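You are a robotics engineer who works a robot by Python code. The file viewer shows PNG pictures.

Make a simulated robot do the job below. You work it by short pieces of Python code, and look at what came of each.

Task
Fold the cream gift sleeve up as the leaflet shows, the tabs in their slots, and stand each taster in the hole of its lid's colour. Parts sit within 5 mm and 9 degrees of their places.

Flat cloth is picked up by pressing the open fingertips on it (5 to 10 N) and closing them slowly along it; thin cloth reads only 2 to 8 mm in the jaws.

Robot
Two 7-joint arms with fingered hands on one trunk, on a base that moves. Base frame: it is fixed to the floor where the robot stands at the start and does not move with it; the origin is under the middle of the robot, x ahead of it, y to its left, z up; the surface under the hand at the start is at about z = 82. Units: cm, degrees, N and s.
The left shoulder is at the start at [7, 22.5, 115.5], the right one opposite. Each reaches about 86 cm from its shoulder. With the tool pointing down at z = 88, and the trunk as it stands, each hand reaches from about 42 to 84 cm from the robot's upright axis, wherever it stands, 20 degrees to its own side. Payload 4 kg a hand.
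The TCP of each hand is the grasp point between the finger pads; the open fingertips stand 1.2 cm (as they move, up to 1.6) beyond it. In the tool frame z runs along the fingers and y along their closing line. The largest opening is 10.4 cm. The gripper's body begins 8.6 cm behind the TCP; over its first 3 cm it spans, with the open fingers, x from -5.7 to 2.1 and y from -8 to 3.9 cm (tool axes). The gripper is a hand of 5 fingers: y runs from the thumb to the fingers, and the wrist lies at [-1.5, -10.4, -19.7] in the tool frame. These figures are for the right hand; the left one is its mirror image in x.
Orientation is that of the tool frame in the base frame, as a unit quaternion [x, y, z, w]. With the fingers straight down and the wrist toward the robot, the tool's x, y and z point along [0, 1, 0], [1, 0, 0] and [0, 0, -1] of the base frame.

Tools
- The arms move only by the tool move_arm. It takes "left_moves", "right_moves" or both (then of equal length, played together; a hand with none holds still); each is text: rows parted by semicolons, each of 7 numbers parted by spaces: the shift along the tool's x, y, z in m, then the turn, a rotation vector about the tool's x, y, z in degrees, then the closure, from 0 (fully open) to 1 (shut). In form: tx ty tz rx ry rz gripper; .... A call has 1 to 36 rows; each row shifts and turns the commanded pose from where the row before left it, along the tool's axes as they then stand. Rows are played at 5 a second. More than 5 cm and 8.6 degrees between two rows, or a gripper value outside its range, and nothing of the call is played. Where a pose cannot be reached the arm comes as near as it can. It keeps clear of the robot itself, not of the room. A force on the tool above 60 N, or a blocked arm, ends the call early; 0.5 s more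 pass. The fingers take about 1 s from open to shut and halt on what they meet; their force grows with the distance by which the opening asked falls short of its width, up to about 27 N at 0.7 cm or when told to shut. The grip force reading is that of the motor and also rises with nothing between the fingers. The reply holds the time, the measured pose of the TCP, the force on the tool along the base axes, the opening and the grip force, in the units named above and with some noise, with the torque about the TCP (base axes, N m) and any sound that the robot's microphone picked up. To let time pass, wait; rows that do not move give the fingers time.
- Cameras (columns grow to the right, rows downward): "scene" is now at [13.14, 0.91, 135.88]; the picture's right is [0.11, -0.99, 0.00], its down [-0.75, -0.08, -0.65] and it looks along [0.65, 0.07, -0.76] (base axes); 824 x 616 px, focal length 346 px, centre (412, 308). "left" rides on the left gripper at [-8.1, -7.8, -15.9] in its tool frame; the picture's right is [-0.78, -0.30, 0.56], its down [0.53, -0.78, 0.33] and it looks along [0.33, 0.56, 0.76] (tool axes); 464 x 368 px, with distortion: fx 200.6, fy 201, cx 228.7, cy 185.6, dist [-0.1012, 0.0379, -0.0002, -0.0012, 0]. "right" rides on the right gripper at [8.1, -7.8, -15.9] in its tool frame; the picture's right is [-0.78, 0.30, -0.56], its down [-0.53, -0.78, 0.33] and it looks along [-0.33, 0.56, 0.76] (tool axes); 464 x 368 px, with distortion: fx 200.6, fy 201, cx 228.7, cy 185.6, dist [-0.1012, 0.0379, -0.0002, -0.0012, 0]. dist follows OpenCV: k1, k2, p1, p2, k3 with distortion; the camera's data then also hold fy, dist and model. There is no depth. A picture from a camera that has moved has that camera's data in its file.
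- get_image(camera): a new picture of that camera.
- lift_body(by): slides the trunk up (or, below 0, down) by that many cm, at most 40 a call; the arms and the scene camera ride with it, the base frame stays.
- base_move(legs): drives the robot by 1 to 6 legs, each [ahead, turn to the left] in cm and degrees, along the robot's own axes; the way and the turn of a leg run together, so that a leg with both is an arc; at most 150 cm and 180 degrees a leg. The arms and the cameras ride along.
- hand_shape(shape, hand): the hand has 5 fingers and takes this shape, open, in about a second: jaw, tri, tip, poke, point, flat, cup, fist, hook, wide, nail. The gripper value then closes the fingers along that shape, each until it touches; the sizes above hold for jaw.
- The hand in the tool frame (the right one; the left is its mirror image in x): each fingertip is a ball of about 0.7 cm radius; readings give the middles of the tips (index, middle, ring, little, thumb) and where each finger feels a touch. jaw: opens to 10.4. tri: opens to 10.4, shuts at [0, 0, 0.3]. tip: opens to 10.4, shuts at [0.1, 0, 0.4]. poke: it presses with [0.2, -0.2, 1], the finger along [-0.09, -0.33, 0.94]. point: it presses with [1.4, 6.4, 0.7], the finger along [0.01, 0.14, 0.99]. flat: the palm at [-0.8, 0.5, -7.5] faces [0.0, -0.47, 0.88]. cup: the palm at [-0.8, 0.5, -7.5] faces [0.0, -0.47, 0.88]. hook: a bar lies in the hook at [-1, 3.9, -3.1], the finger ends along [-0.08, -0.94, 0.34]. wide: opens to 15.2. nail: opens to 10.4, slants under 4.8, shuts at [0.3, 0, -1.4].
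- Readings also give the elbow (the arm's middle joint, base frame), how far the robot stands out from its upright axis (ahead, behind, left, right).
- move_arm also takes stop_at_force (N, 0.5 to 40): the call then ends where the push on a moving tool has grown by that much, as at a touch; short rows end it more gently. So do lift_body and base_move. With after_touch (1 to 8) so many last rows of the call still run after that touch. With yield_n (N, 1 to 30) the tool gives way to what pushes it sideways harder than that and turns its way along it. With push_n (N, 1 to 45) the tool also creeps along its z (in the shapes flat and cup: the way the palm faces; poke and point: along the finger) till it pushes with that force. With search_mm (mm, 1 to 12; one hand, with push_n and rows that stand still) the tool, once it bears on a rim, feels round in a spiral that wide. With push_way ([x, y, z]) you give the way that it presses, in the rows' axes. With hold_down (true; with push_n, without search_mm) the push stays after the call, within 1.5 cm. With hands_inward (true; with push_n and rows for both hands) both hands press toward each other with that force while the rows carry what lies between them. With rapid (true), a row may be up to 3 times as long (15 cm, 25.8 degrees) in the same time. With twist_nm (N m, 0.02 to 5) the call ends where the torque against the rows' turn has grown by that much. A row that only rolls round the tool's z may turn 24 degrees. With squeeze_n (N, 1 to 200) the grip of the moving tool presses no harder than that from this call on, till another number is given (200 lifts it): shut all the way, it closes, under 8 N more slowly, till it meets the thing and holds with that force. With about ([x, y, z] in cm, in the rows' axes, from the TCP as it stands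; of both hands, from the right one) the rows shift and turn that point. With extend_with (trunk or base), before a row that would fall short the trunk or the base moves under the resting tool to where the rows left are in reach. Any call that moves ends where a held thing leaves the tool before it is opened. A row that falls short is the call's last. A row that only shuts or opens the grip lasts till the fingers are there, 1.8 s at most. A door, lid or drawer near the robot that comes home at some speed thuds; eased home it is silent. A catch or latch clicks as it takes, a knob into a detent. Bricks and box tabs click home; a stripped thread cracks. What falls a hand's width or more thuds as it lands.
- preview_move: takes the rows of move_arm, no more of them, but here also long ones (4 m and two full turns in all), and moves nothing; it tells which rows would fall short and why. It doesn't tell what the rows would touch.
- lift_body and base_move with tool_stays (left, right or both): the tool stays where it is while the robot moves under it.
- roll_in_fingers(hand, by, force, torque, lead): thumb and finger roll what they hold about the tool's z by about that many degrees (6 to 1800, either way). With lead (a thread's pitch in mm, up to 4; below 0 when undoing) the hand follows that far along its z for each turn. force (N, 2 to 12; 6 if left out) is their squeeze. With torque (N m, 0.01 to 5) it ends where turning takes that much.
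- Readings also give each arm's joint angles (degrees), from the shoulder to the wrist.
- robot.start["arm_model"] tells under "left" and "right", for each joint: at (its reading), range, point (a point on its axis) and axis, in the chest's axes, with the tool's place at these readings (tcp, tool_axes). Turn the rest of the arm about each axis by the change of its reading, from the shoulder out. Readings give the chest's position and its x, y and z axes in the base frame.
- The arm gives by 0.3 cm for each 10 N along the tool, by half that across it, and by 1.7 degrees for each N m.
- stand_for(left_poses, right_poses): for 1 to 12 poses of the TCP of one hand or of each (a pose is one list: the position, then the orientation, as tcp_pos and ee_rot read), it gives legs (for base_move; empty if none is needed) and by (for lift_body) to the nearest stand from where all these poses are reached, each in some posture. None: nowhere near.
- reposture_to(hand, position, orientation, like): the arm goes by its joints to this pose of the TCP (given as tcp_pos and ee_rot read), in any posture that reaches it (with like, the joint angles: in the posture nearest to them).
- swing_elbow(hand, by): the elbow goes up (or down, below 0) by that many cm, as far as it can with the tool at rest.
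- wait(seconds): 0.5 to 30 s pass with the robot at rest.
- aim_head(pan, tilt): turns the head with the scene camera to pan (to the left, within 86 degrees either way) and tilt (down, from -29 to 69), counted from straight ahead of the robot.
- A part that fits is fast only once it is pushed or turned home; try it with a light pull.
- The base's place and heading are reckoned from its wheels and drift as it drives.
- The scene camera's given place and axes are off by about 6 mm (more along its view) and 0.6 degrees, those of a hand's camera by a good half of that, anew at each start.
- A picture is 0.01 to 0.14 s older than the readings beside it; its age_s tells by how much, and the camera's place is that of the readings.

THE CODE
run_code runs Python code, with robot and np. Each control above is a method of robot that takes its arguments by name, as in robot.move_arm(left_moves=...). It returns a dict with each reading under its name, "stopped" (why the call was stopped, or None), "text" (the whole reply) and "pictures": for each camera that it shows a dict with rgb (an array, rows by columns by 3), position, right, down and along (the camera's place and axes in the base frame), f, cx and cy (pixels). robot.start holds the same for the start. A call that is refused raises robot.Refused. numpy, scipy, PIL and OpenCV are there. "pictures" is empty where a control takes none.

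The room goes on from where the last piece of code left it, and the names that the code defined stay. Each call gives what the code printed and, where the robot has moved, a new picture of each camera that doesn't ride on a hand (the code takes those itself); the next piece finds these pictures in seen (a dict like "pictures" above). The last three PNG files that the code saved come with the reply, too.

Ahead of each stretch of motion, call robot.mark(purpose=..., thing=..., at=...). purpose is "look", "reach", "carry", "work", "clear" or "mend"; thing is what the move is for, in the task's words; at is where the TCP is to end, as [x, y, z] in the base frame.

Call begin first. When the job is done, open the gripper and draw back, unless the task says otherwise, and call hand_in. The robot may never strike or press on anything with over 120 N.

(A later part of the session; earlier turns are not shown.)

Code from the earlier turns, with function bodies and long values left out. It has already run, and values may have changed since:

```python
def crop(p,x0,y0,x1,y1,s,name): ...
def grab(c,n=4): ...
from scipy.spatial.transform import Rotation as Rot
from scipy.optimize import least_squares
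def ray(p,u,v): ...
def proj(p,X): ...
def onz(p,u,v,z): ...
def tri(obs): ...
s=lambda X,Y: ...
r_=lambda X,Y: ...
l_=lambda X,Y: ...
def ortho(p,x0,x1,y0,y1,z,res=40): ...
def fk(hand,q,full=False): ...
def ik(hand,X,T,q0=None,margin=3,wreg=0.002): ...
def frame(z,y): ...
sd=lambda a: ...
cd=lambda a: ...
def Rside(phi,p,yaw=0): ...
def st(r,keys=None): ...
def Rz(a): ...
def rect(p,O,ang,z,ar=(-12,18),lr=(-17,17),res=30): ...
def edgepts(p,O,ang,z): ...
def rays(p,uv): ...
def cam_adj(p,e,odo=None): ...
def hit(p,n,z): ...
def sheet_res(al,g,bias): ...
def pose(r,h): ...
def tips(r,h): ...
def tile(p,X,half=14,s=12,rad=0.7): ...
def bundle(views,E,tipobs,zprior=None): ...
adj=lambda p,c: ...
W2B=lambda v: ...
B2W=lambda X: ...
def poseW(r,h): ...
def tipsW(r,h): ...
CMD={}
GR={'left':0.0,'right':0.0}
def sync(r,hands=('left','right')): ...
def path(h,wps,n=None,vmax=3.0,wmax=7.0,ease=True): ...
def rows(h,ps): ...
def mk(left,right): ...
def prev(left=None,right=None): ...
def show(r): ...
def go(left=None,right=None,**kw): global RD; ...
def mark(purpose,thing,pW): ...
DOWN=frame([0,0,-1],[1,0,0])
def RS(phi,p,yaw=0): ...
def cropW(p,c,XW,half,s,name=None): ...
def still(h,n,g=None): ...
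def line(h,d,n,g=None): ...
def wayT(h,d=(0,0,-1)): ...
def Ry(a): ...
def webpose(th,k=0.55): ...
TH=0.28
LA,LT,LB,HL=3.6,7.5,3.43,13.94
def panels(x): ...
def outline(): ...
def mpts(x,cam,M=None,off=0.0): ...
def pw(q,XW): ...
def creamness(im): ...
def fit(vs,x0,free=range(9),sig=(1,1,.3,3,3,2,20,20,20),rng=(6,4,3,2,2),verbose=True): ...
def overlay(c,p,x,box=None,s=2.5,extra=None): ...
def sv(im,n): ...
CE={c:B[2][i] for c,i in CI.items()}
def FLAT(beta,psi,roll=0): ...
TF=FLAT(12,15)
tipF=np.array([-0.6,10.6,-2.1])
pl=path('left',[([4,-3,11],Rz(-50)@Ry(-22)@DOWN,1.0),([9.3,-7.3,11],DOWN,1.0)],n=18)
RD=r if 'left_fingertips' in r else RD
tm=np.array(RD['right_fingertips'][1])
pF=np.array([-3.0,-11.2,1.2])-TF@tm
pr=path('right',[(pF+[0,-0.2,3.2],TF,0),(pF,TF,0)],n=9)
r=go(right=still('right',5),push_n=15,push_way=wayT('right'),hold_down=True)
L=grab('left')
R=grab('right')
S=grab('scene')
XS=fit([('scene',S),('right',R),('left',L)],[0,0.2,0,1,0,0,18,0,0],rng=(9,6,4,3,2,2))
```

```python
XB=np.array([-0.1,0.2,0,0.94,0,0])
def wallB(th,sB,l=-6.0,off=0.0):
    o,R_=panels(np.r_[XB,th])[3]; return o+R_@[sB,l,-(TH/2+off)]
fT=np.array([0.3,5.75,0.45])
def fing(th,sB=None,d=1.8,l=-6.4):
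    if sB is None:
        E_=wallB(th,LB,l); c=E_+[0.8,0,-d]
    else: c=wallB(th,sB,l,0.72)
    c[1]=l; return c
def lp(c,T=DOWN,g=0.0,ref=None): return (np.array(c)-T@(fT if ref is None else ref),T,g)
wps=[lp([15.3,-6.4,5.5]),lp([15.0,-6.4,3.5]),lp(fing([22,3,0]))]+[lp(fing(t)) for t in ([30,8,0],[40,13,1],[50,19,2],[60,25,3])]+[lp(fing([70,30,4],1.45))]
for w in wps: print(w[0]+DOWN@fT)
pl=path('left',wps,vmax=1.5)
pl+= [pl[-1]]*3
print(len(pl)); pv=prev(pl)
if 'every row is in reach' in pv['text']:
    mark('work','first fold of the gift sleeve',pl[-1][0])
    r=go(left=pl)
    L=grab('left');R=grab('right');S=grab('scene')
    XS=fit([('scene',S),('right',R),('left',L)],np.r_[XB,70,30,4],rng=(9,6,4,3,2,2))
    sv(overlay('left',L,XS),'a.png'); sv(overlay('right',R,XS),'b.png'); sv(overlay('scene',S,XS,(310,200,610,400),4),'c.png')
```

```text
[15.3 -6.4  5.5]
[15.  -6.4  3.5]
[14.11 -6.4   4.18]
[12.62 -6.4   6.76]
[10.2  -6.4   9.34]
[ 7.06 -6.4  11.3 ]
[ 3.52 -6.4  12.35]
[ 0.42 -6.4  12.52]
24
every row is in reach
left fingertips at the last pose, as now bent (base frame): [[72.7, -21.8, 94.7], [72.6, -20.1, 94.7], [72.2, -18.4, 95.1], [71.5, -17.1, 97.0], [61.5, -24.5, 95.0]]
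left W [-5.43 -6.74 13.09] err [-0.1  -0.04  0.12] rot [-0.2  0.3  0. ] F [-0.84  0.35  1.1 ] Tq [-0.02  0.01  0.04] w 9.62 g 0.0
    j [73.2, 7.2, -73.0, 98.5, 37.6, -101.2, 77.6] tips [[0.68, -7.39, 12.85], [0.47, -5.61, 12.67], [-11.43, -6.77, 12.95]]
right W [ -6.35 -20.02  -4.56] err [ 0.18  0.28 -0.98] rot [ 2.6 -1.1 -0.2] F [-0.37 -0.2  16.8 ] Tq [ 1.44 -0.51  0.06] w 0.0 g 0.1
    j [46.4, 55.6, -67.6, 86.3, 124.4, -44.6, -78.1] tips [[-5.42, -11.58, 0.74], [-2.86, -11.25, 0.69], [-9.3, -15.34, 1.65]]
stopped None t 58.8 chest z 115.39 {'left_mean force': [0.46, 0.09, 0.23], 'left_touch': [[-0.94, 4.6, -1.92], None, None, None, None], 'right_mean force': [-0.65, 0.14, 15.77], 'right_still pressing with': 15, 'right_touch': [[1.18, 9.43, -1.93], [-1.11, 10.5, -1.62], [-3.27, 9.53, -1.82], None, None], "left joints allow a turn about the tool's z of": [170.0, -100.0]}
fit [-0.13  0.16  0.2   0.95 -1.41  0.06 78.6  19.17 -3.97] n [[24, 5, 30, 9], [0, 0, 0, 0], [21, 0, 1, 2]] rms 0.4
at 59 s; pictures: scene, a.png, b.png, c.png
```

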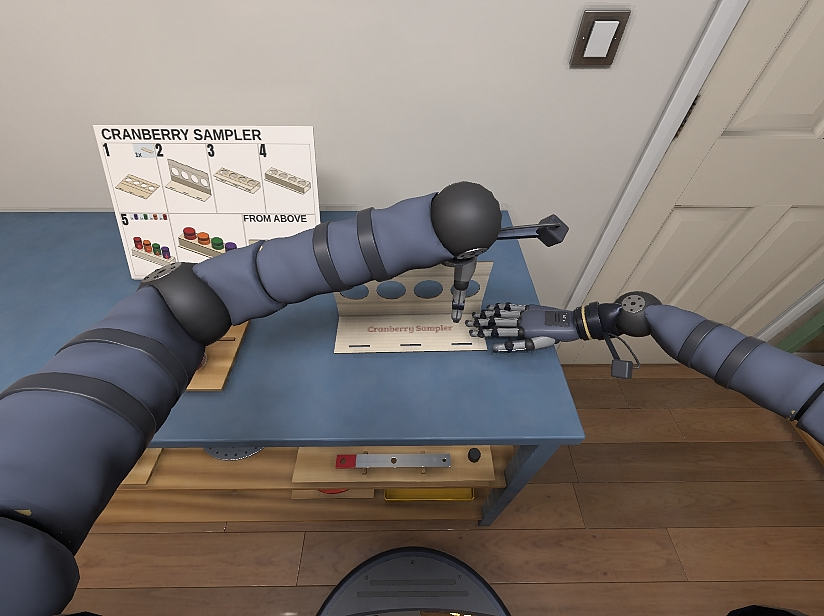

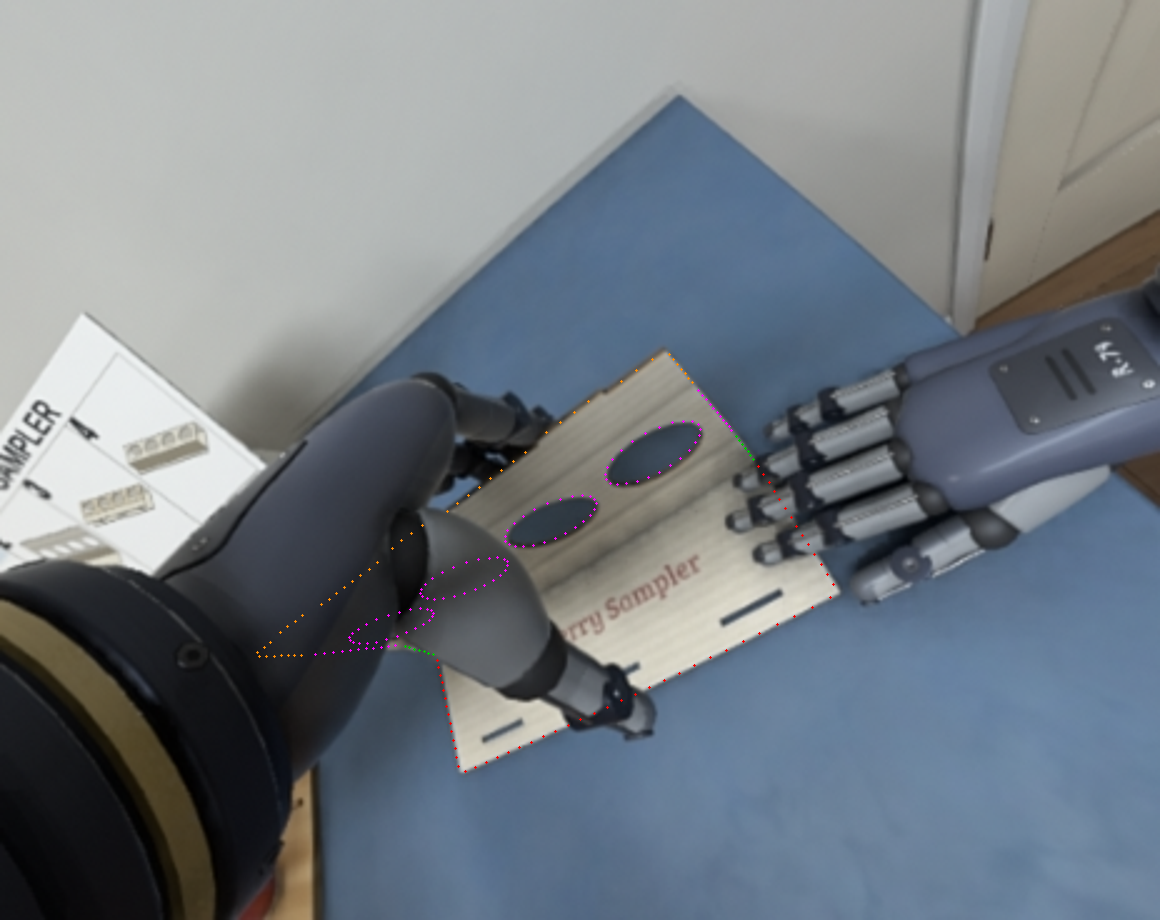

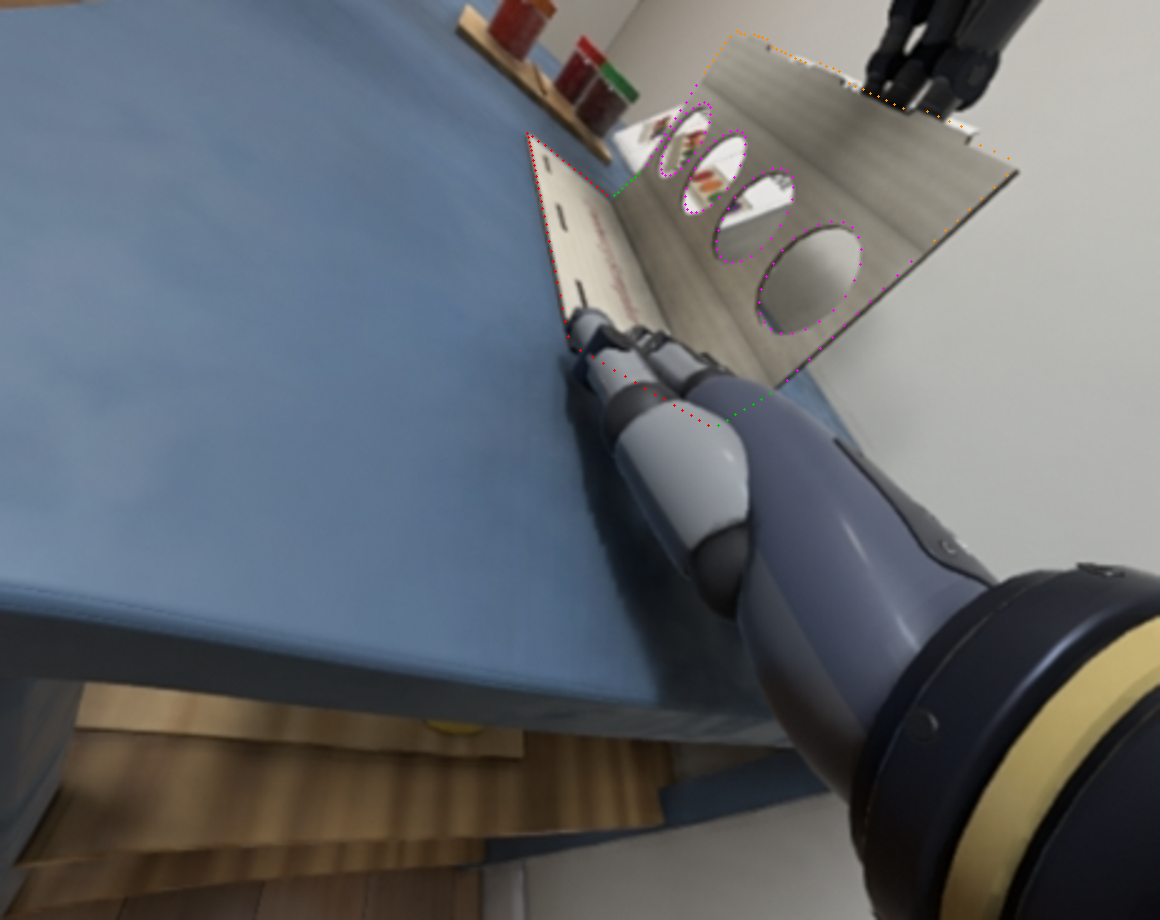

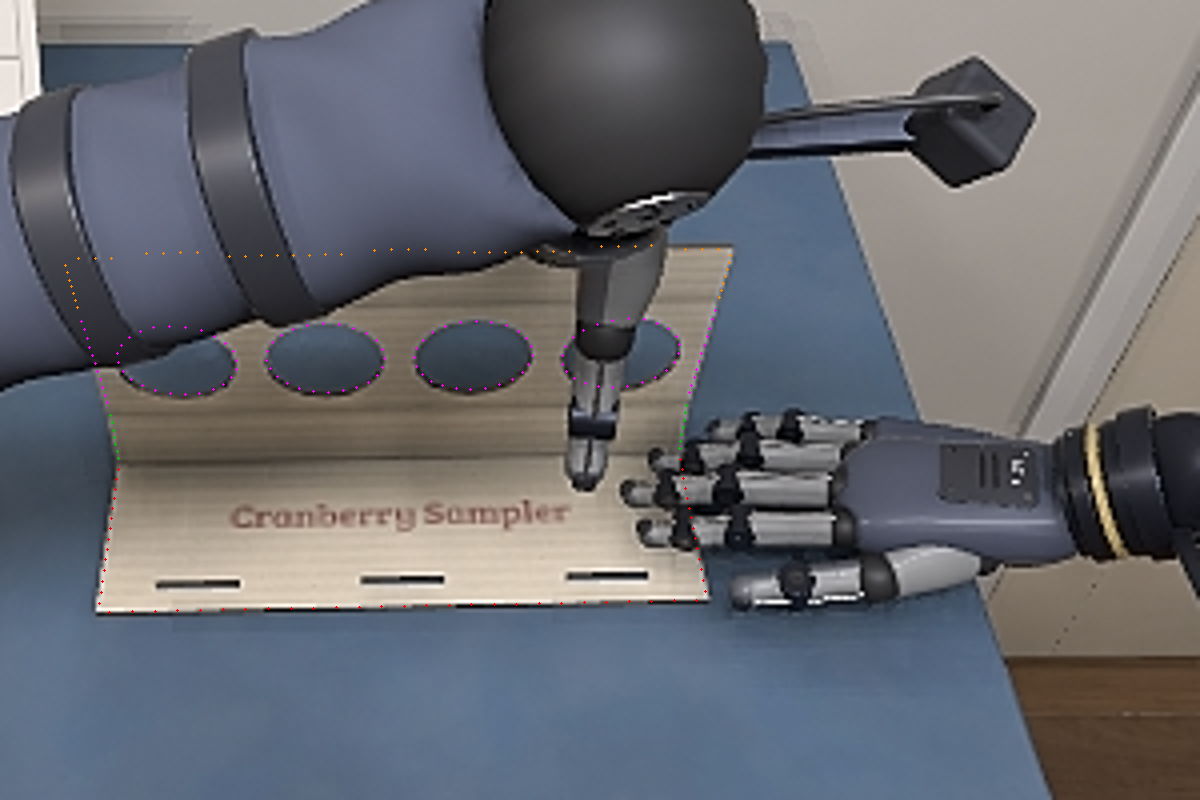

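```python
CMD['left']=(poseW(RD,'left')[0],DOWN)
XB=np.array([-0.13,0.17,0,0.95,0,0]); fT=np.array([0.3,5.9,0.35])
wps=[lp(fing(t,s)) for t,s in [([90,21,1],1.7),([99,25,3],1.55),([103,35,4],1.4),([103,50,4],1.2),([100,65,3],1.05),([96,80,3],0.9),([92,92,2],0.8),([90,98,2],0.75)]]
for w in wps: print(w[0]+DOWN@fT)
pl=path('left',wps,vmax=1.3); pl+=[pl[-1]]*3
print(len(pl)); pv=prev(pl)
if 'every row is in reach' in pv['text']:
    mark('work','second fold of the gift sleeve',pl[-1][0])
    r=go(left=pl)
    L=grab('left');R=grab('right');S=grab('scene')
    XS=fit([('scene',S),('right',R),('left',L)],np.r_[XB,92,96,2],rng=(6,4,3,2,2))
    sv(overlay('left',L,XS),'a.png'); sv(overlay('right',R,XS,(150,0,400,250),4),'b.png'); sv(overlay('scene',S,XS,(310,250,560,400),5),'c.png')
```

```text
[-2.55 -6.4  12.64]
[-5.03 -6.4  11.67]
[-6.98 -6.4  10.21]
[-8.28 -6.4   8.31]
[-8.74 -6.4   6.69]
[-8.77 -6.4   5.12]
[-8.52 -6.4   3.99]
[-8.34 -6.4   3.41]
18
every row is in reach
left fingertips at the last pose, as now bent (base frame): [[64.7, -24.2, 85.6], [64.1, -22.6, 85.4], [63.6, -20.9, 85.8], [63.0, -19.6, 87.7], [53.0, -27.0, 85.8]]
left W [-14.22  -6.83   3.94] err [ 0.01 -0.13  0.18] rot [-0.2  0.   0. ] F [-1.42  0.84  1.8 ] Tq [ 0.04 -0.11  0.06] w 9.58 g 0.0
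    j [71.6, 9.0, -91.7, 111.4, 34.9, -99.3, 98.7] tips [[-8.46, -7.39, 3.57], [-8.32, -5.7, 3.54], [-20.22, -6.86, 3.77]]
right W [ -6.48 -19.98  -4.51] err [ 0.05  0.32 -0.93] rot [ 2.5 -1.1 -0.3] F [ 1.05  0.73 15.4 ] Tq [ 1.43 -0.47  0.09] w 0.0 g 0.1
    j [46.3, 55.6, -67.6, 86.4, 124.4, -44.5, -78.0] tips [[-5.54, -11.54, 0.77], [-2.97, -11.21, 0.72], [-9.42, -15.28, 1.69]]
stopped None t 63.1 chest z 115.47 {'left_mean force': [-0.78, 0.03, 1.97], 'left_touch': [None, [0.96, 6.26, 1.26], None, None, None], 'right_mean force': [-0.43, 0.15, 14.85], 'right_still pressing with': 15, 'right_touch': [[1.16, 9.37, -1.89], [-1.09, 10.38, -1.52], [-3.42, 9.91, -1.99], None, None], "left joints allow a turn about the tool's z of": [250.0, -80.0]}
fit [-0.56  0.25  0.    1.1  -0.11  0.48 97.06 96.64  1.57] n [[0, 0, 1, 0], [0, 0, 0, 0], [0, 3, 3, 1]] rms 0.27
at 65 s; pictures: scene, a.png, b.png, c.png
```

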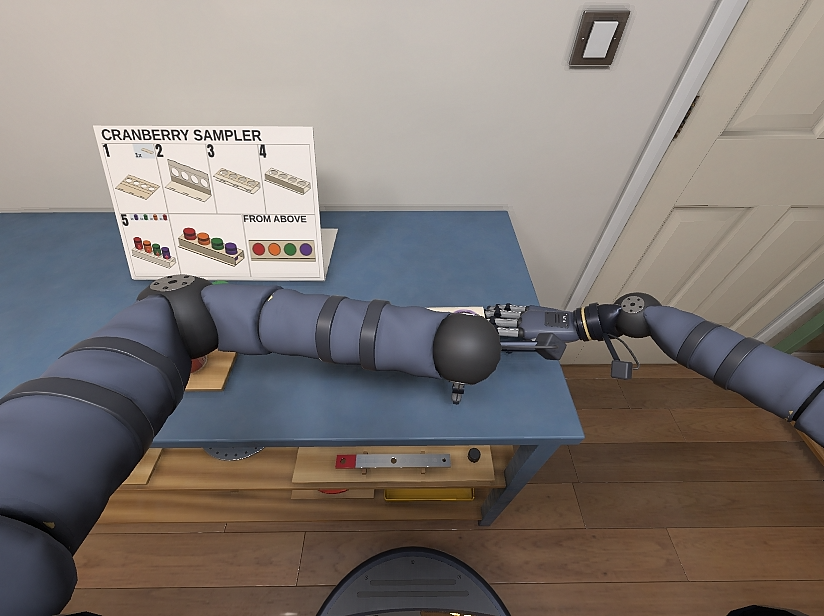

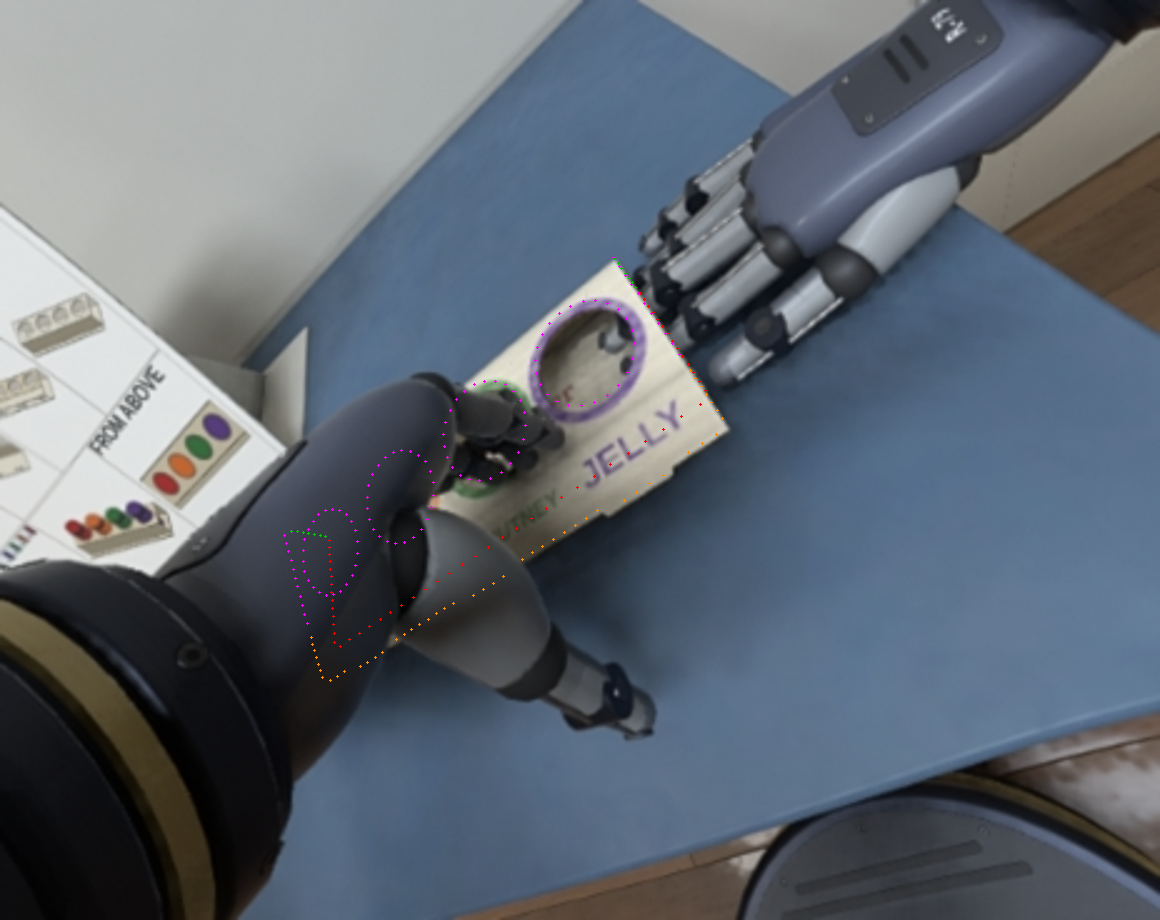

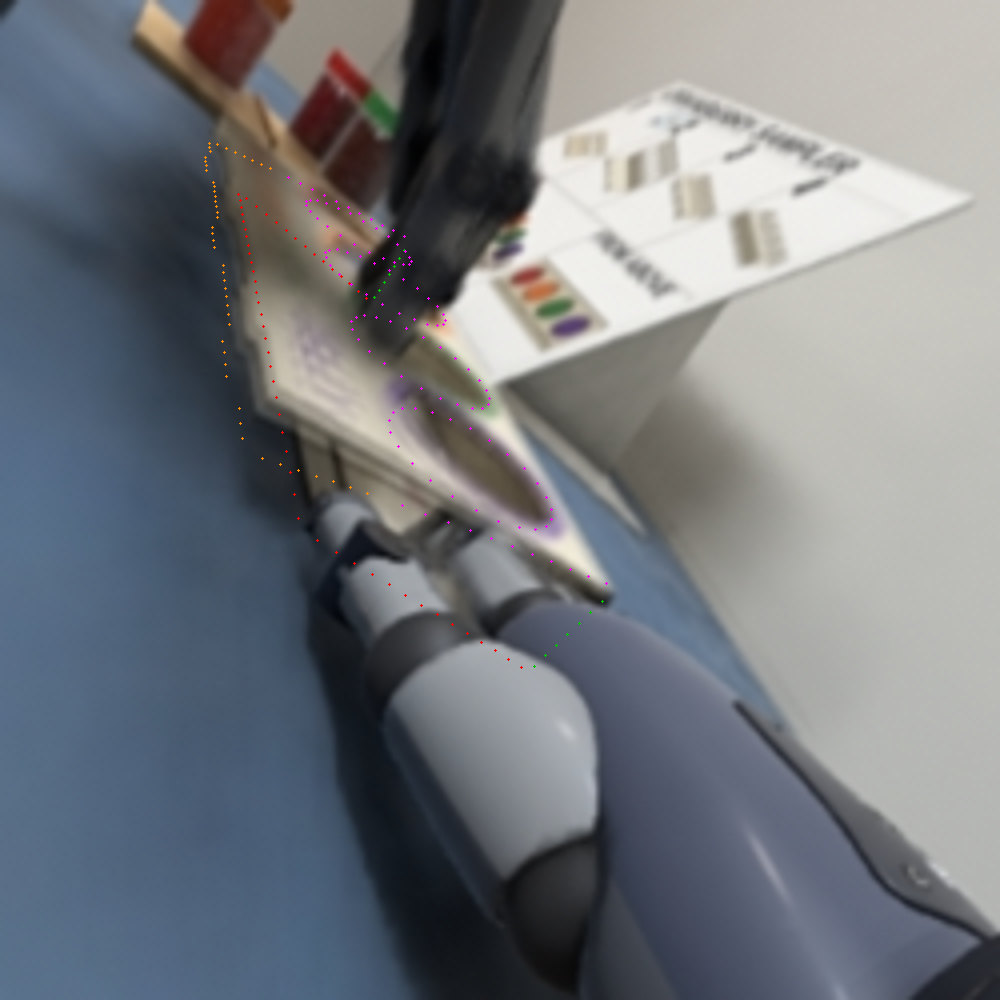

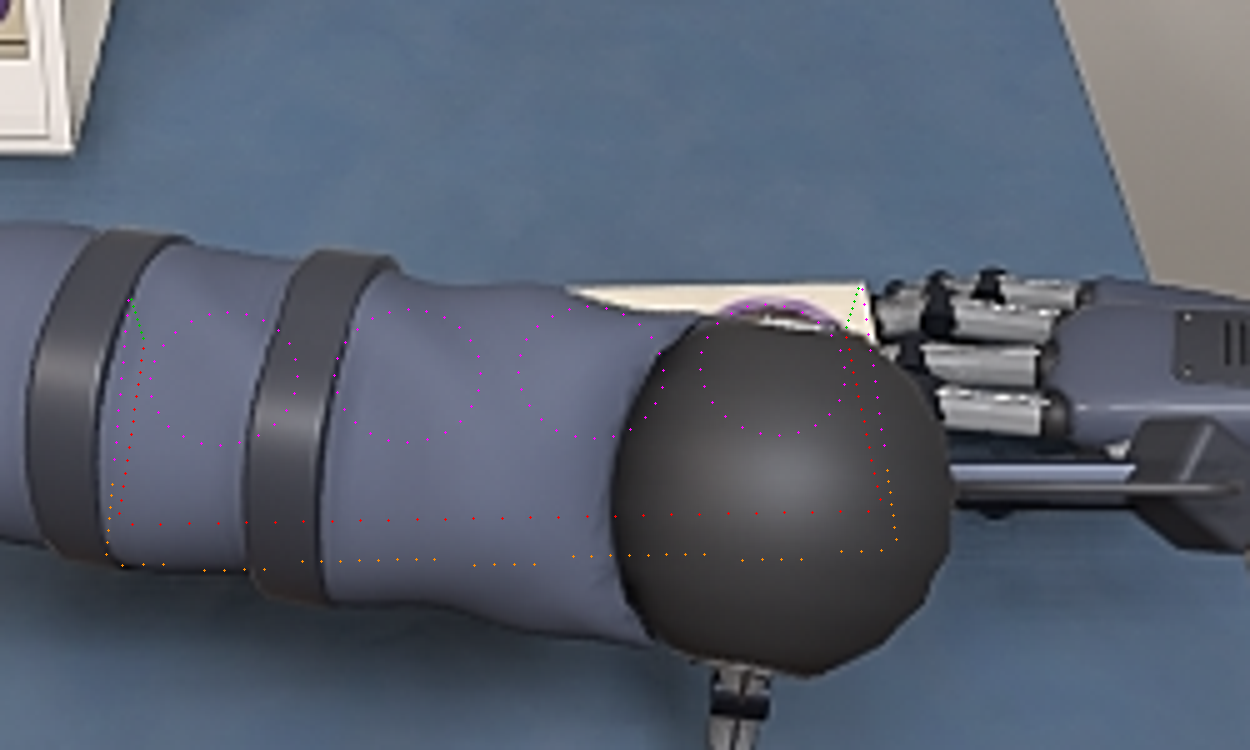

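```python
def pp(x,k,s,l,side): o,R_=panels(x)[k]; return o+R_@[s,l,side*TH/2]
def pfit(obs,x0,free=(6,7,8),sig=(0.2,0.2,.1,0.5,0.5,0.5,30,30,30),camfree=0.3):
    x0=np.array(x0,float); free=list(free); sig=np.array(sig); ids=[]
    for o in obs:
        if id(o[1]) not in ids: ids.append(id(o[1]))
    def f(z):
        x=x0.copy(); x[free]=z[:len(free)]; ce=z[len(free):].reshape(-1,3); out=[]
        for c,p,(k,s,l,side),uv in obs:
            q=cam_adj(p,CE[c]+np.r_[0,0,0,ce[ids.index(id(p))]]); out.append(pw(q,pp(x,k,s,l,side))[0]-uv)
        return np.concatenate(out+[((x-x0)/sig)[free],ce.ravel()/camfree])
    s_=least_squares(f,np.r_[x0[free],np.zeros(3*len(ids))],loss='soft_l1'); x=x0.copy(); x[free]=s_.x[:len(free)]
    print('pfit',x,'cam',s_.x[len(free):],'res',s_.fun[:2*len(obs)].round(1)); return x
l_=lambda X,Y:np.array([X,Y])/2.5
r_=lambda X,Y:np.array([150+X/4,Y/4])
obs=[('left',L,(2,0,-HL,-1),l_(615,262)),('left',L,(3,LB,-HL,-1),l_(728,431)),('left',L,(2,3.8,-10.17,-1),l_(590,360)),('left',L,(3,LB+.25,-11.2,-1),l_(673,478)),('left',L,(3,LB+.25,-7.7,-1),l_(607,517)),
('right',R,(3,LB,-HL,-1),r_(272,398)),('right',R,(2,0,-HL,-1),r_(612,593)),('right',R,(3,LB,HL,-1),r_(222,120)),('right',R,(2,3.8,-10.17,-1),r_(482,458)),('scene',S,(2,0,-HL,-1),np.array([310+865/5,250+283/5]))]
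XS=pfit(obs,np.r_[XB,95,92,2])
sv(overlay('left',L,XS,(180,80,330,230),7),'a.png'); sv(overlay('right',R,XS,(180,10,330,180),6),'b.png')
```

```text
pfit [ -0.13   0.17   0.     0.95   0.     0.   108.47  79.03  -1.22] cam [ 0.85 -0.39 -0.12  0.36 -0.29 -0.25 -0.01 -0.03  0.  ] res [ 0.1 -0.   0.4 -0.4 -1.9  0.2  0.3 -2.  -0.8  0.1 -1.4  0.   1.9 -0.1 -0.2 -0.3 -0.7 -0.1 -0.1  0. ]
at 65 s; pictures: a.png, b.png
```

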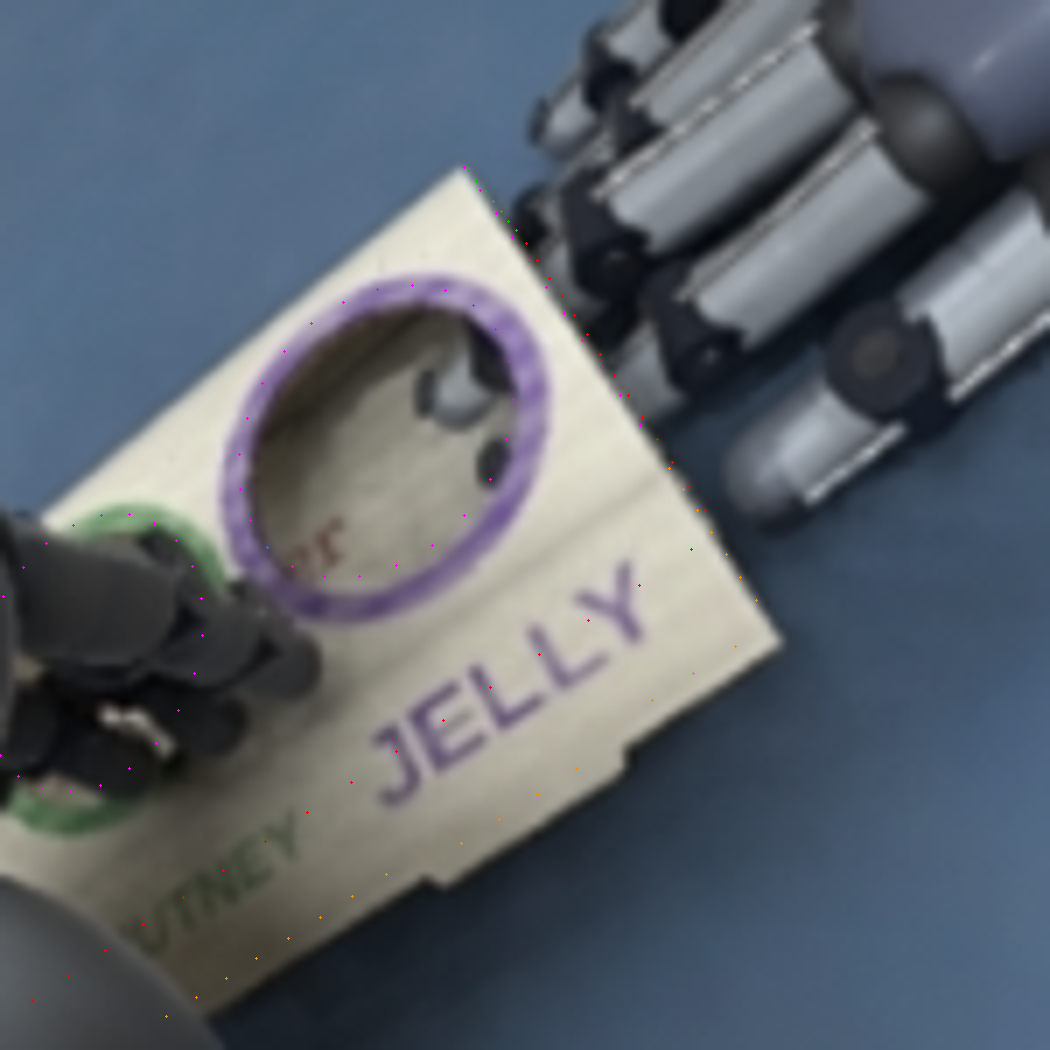

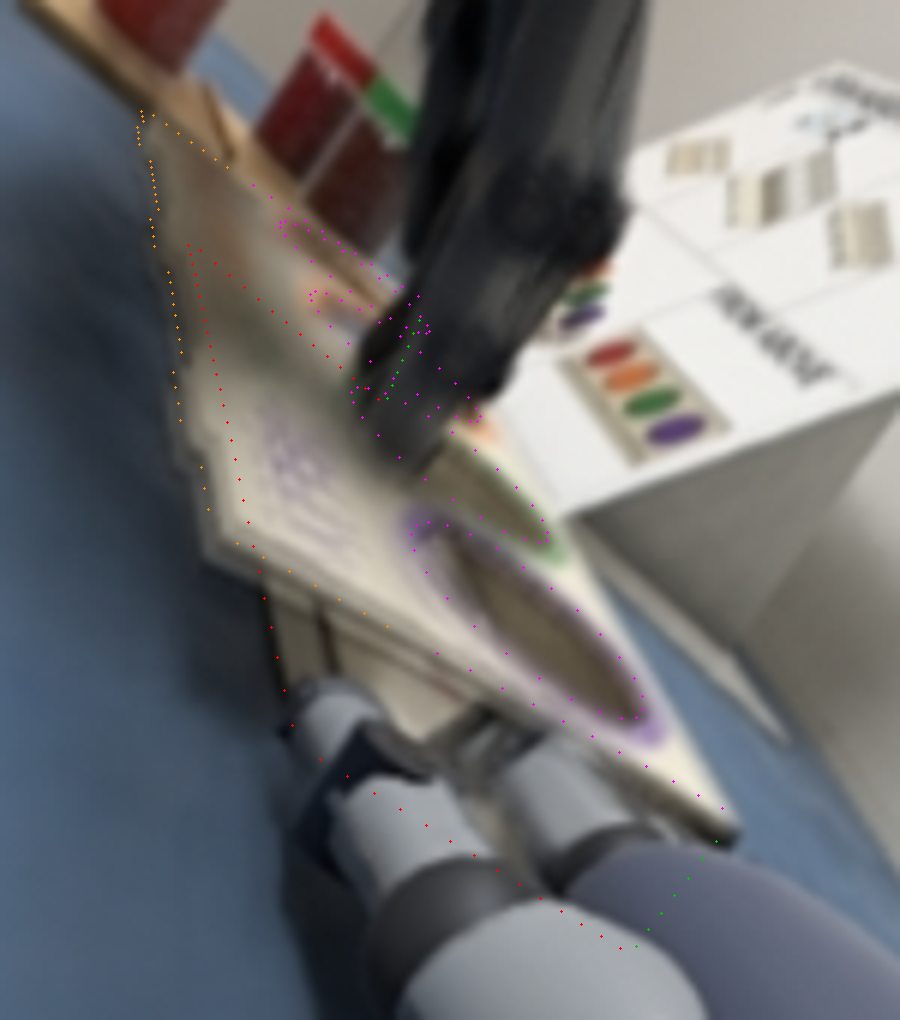

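```python
FT=np.array([[1.21,9.5,-2.3],[-1.05,10.55,-1.85],[-3.25,9.8,-2.3],[-5.5,7.5,-3.6],[4.07,5.67,-4.72]])
print(np.array(RD['right_fingertips']))
for be,ps_,ro in [(22,15,18),(24,12,16),(24,12,20),(20,12,16),(26,10,14)]:
    T=FLAT(be,ps_,ro); p=np.array([-1.3,-12.1,0.9])-T@FT[2]; tw=p+FT@T.T
    f=T@np.array([0,0.882,0.471])
    atend=[t-f*(t[1]+13.8)/f[1] for t in tw[:3]]
    print(be,ps_,ro,'tcp',p,'\n',tw.round(1).tolist(),'\n at end',np.round(atend,1).tolist(),'cam',p+T@[8.1,-7.8,-15.9])
```

```text
[[ 1.28  9.65 -2.31]
 [-1.11 10.57 -1.92]
 [-3.38  9.74 -2.29]
 [-5.56  7.49 -3.64]
 [ 4.03  5.56 -4.69]]
22 15 18 tcp [ -8.6  -19.46  -1.2 ] 
 [[-5.4, -10.8, 2.2], [-3.1, -10.5, 1.2], [-1.3, -12.1, 0.9], [0.1, -15.3, 1.3], [-8.9, -13.7, 5.0]] 
 at end [[-6.2, -13.8, 3.4], [-3.9, -13.8, 2.5], [-1.8, -13.8, 1.6]] cam [-15.2  -26.7   15.64]
24 12 16 tcp [ -8.05 -20.01  -1.04] 
 [[-5.5, -11.0, 2.0], [-3.2, -10.7, 1.1], [-1.3, -12.1, 0.9], [0.3, -15.1, 1.5], [-8.9, -14.0, 4.9]] 
 at end [[-6.1, -13.8, 3.3], [-3.8, -13.8, 2.5], [-1.7, -13.8, 1.7]] cam [-14.57 -26.98  15.93]
24 12 20 tcp [ -8.38 -19.79  -0.71] 
 [[-5.4, -10.9, 2.3], [-3.1, -10.6, 1.2], [-1.3, -12.1, 0.9], [0.2, -15.2, 1.3], [-8.6, -13.9, 5.3]] 
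 at end [[-6.0, -13.8, 3.6], [-3.8, -13.8, 2.6], [-1.7, -13.8, 1.7]] cam [-14.03 -26.81  16.55]
20 12 16 tcp [ -8.02 -19.86  -1.67] 
 [[-5.5, -11.1, 2.0], [-3.2, -10.7, 1.1], [-1.3, -12.1, 0.9], [0.3, -15.2, 1.3], [-8.9, -14.3, 4.6]] 
 at end [[-6.1, -13.8, 3.0], [-3.8, -13.8, 2.3], [-1.7, -13.8, 1.5]] cam [-14.78 -27.96  14.69]
26 10 14 tcp [ -7.6  -20.41  -0.87] 
 [[-5.6, -11.2, 1.9], [-3.2, -10.7, 1.0], [-1.3, -12.1, 0.9], [0.4, -15.0, 1.6], [-8.8, -14.3, 4.8]] 
 at end [[-6.0, -13.8, 3.2], [-3.8, -13.8, 2.5], [-1.6, -13.8, 1.7]] cam [-14.2  -27.02  16.21]
at 65 s; pictures: none, as the robot has not moved
```

```python
CMD['right']=(np.array([CMD['right'][0][0],CMD['right'][0][1],-5.3]),TF)
CMD['left']=(poseW(RD,'left')[0]-[0,0,0.08],DOWN)
TB=FLAT(24,4,22); pB=np.array([-1.35,-12.35,1.35])-TB@FT[2]; print((pB+FT@TB.T).round(1).tolist())
pl=path('left',[lp([-8.0,-6.4,6.5]),lp([-6.5,-6.4,10.5]),lp([-2.5,-6.4,14.5]),lp([4.6,-6.4,14.3])],n=16)
r0=CMD['right'][0]
pr=still('right',4); pr+=path('right',[(r0+[0,-0.2,1.7],TF,0),(pB,TB,0)],n=12)
pv=prev(pl,pr)
if 'every row is in reach' in pv['text']:
    mark('reach','last flap of the gift sleeve',pl[-1][0])
    r=go(pl,pr); print(tipsW(r,'right'))
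    L=grab('left');R=grab('right');S=grab('scene')
    XS=fit([('scene',S),('right',R),('left',L)],np.r_[XB,83,55,0],rng=(9,6,4,3,2,2))
    sv(overlay('left',L,XS),'a.png'); sv(overlay('right',R,XS),'b.png'); sv(overlay('scene',S,XS,(310,230,560,400),5),'c.png')
```

```text
[[-5.5, -11.7, 2.9], [-3.3, -11.1, 1.7], [-1.4, -12.4, 1.3], [0.6, -15.2, 1.7], [-8.3, -15.1, 6.0]]
every row is in reach
left fingertips at the last pose, as now bent (base frame): [[76.9, -20.4, 96.2], [76.5, -18.8, 96.1], [76.0, -17.1, 96.5], [75.4, -15.7, 98.4], [65.4, -23.2, 96.5]]
right fingertips at the last pose, as now bent (base frame): [[68.6, -27.5, 84.5], [70.5, -26.3, 83.2], [72.8, -27.1, 82.9], [75.3, -29.3, 83.2], [66.9, -31.6, 87.5]]
left W [-1.32 -6.62 14.46] err [-0.02  0.08 -0.19] rot [-0.1  0.5  0.2] F [ 0.06  0.19 -1.2 ] Tq [-0.01  0.02  0.03] w 9.51 g 0.0
    j [85.5, 8.4, -83.5, 90.4, 49.4, -89.8, 80.1] tips [[4.42, -7.16, 14.26], [4.59, -5.46, 14.1], [-7.32, -6.67, 14.34]]
right W [ -7.35 -20.93  -0.54] err [ 0.11 -0.07 -0.45] rot [-0.4  0.6  0. ] F [ 0.1  -0.03  0.1 ] Tq [-0.   -0.01  0.01] w 0.0 g 0.0
    j [63.0, 48.0, -76.3, 76.5, 118.1, -70.1, -53.7] tips [[-5.19, -11.54, 2.39], [-3.12, -11.15, 1.2], [-8.11, -15.2, 5.44]]
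stopped None t 71.4 chest z 115.62 {"left joints allow a turn about the tool's z of": [140.0, -80.0], "right joints allow a turn about the tool's z of": [230.0, -100.0]}
[[ -5.19 -11.54   2.39]
 [ -3.12 -11.15   1.2 ]
 [ -1.1  -12.41   0.91]
 [  0.75 -15.3    1.16]
 [ -8.11 -15.2    5.44]]
fit [-0.57 -0.16 -0.03  1.37  0.12 -0.34 73.62 61.77  2.23] n [[40, 7, 2, 0], [39, 1, 0, 1], [12, 0, 0, 0]] rms 0.44
at 73 s; pictures: scene, a.png, b.png, c.png
```

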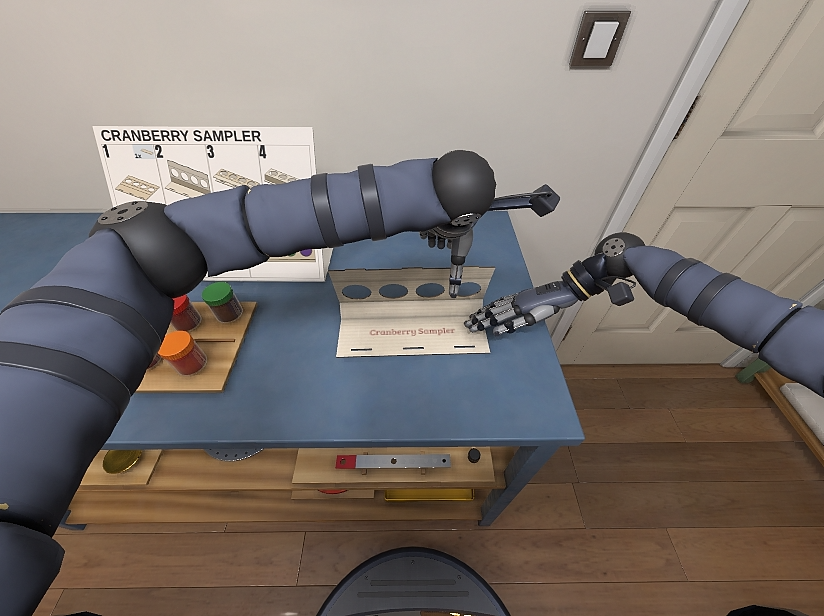

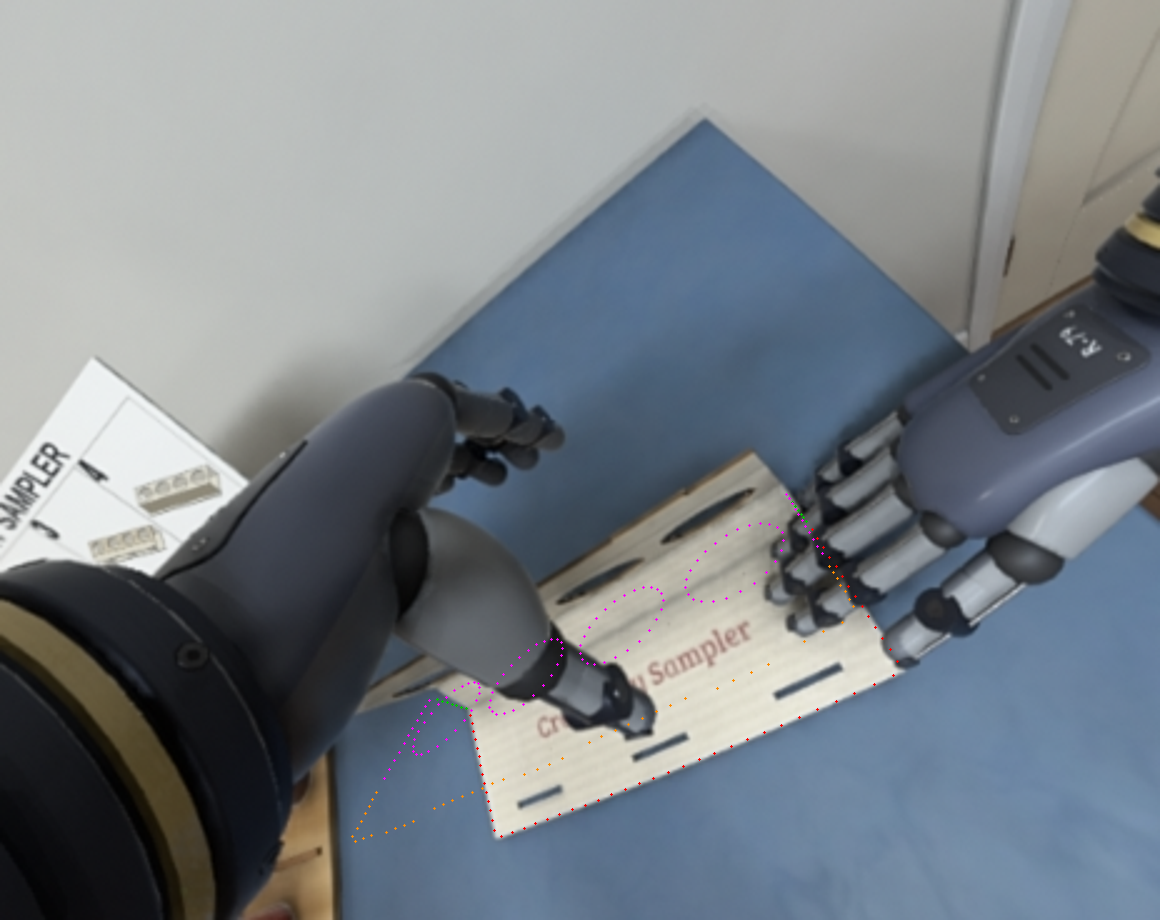

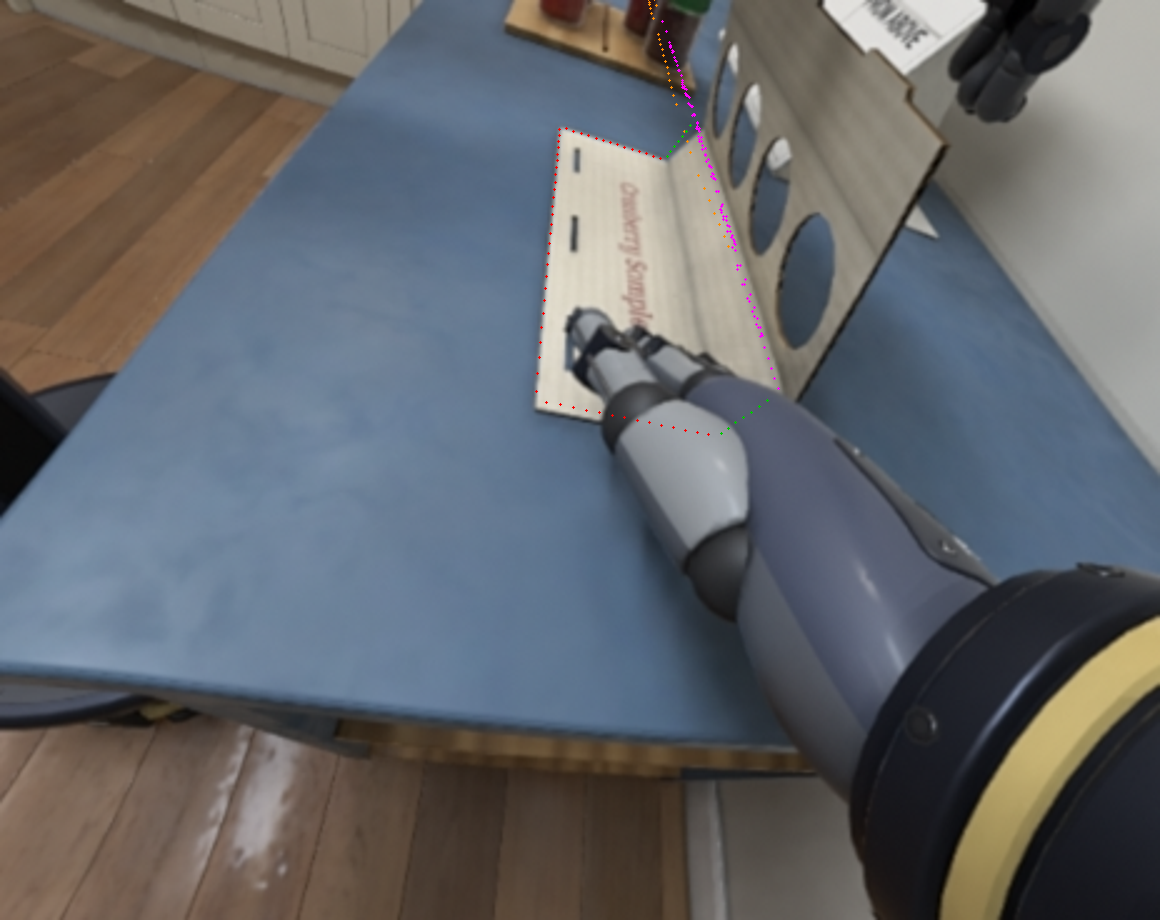

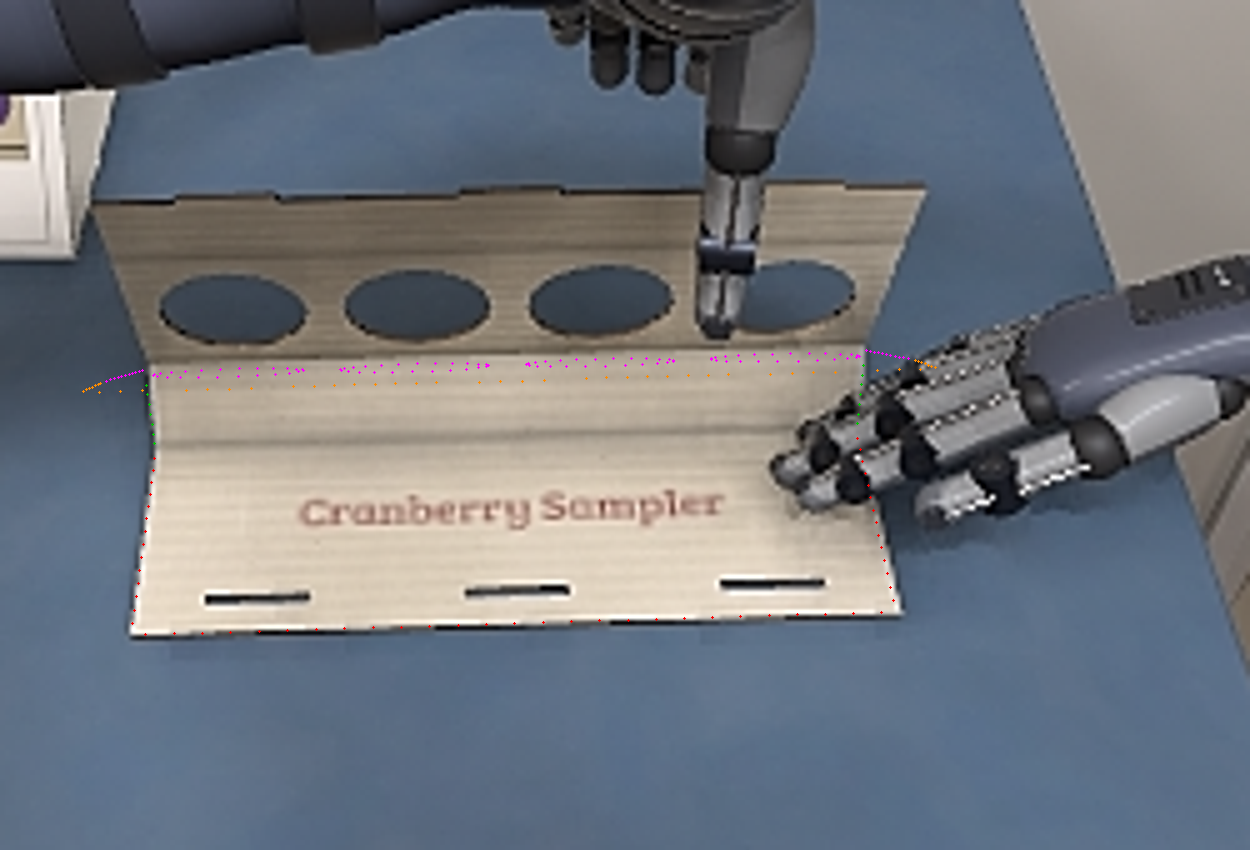

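```python
XS=fit([('scene',S),('right',R),('left',L)],[-0.6,-0.16,0,1.4,0,0,60,36,0],rng=(9,6,4,3,2,2),free=[0,1,3,6,7,8])
sv(overlay('left',L,XS),'a.png'); sv(overlay('right',R,XS),'b.png'); sv(overlay('scene',S,XS,(310,230,560,400),5),'c.png')
print(pp(XS,3,LB,-6.5,0),pp(XS,3,0,-6.5,0),pp(XS,2,0,-6.5,0))
HIST=[(S,L,R,XS.copy())]
```

```text
fit [-0.57 -0.21  0.    1.38  0.    0.   70.19 29.75  0.  ] n [[41, 6, 5, 0], [40, 1, 0, 0], [11, 1, 3, 0]] rms 0.6
[-1.08 -6.72 14.29] [-0.48 -6.71 10.91] [ 0.81 -6.68  3.53]
at 73 s; pictures: a.png, b.png, c.png
```

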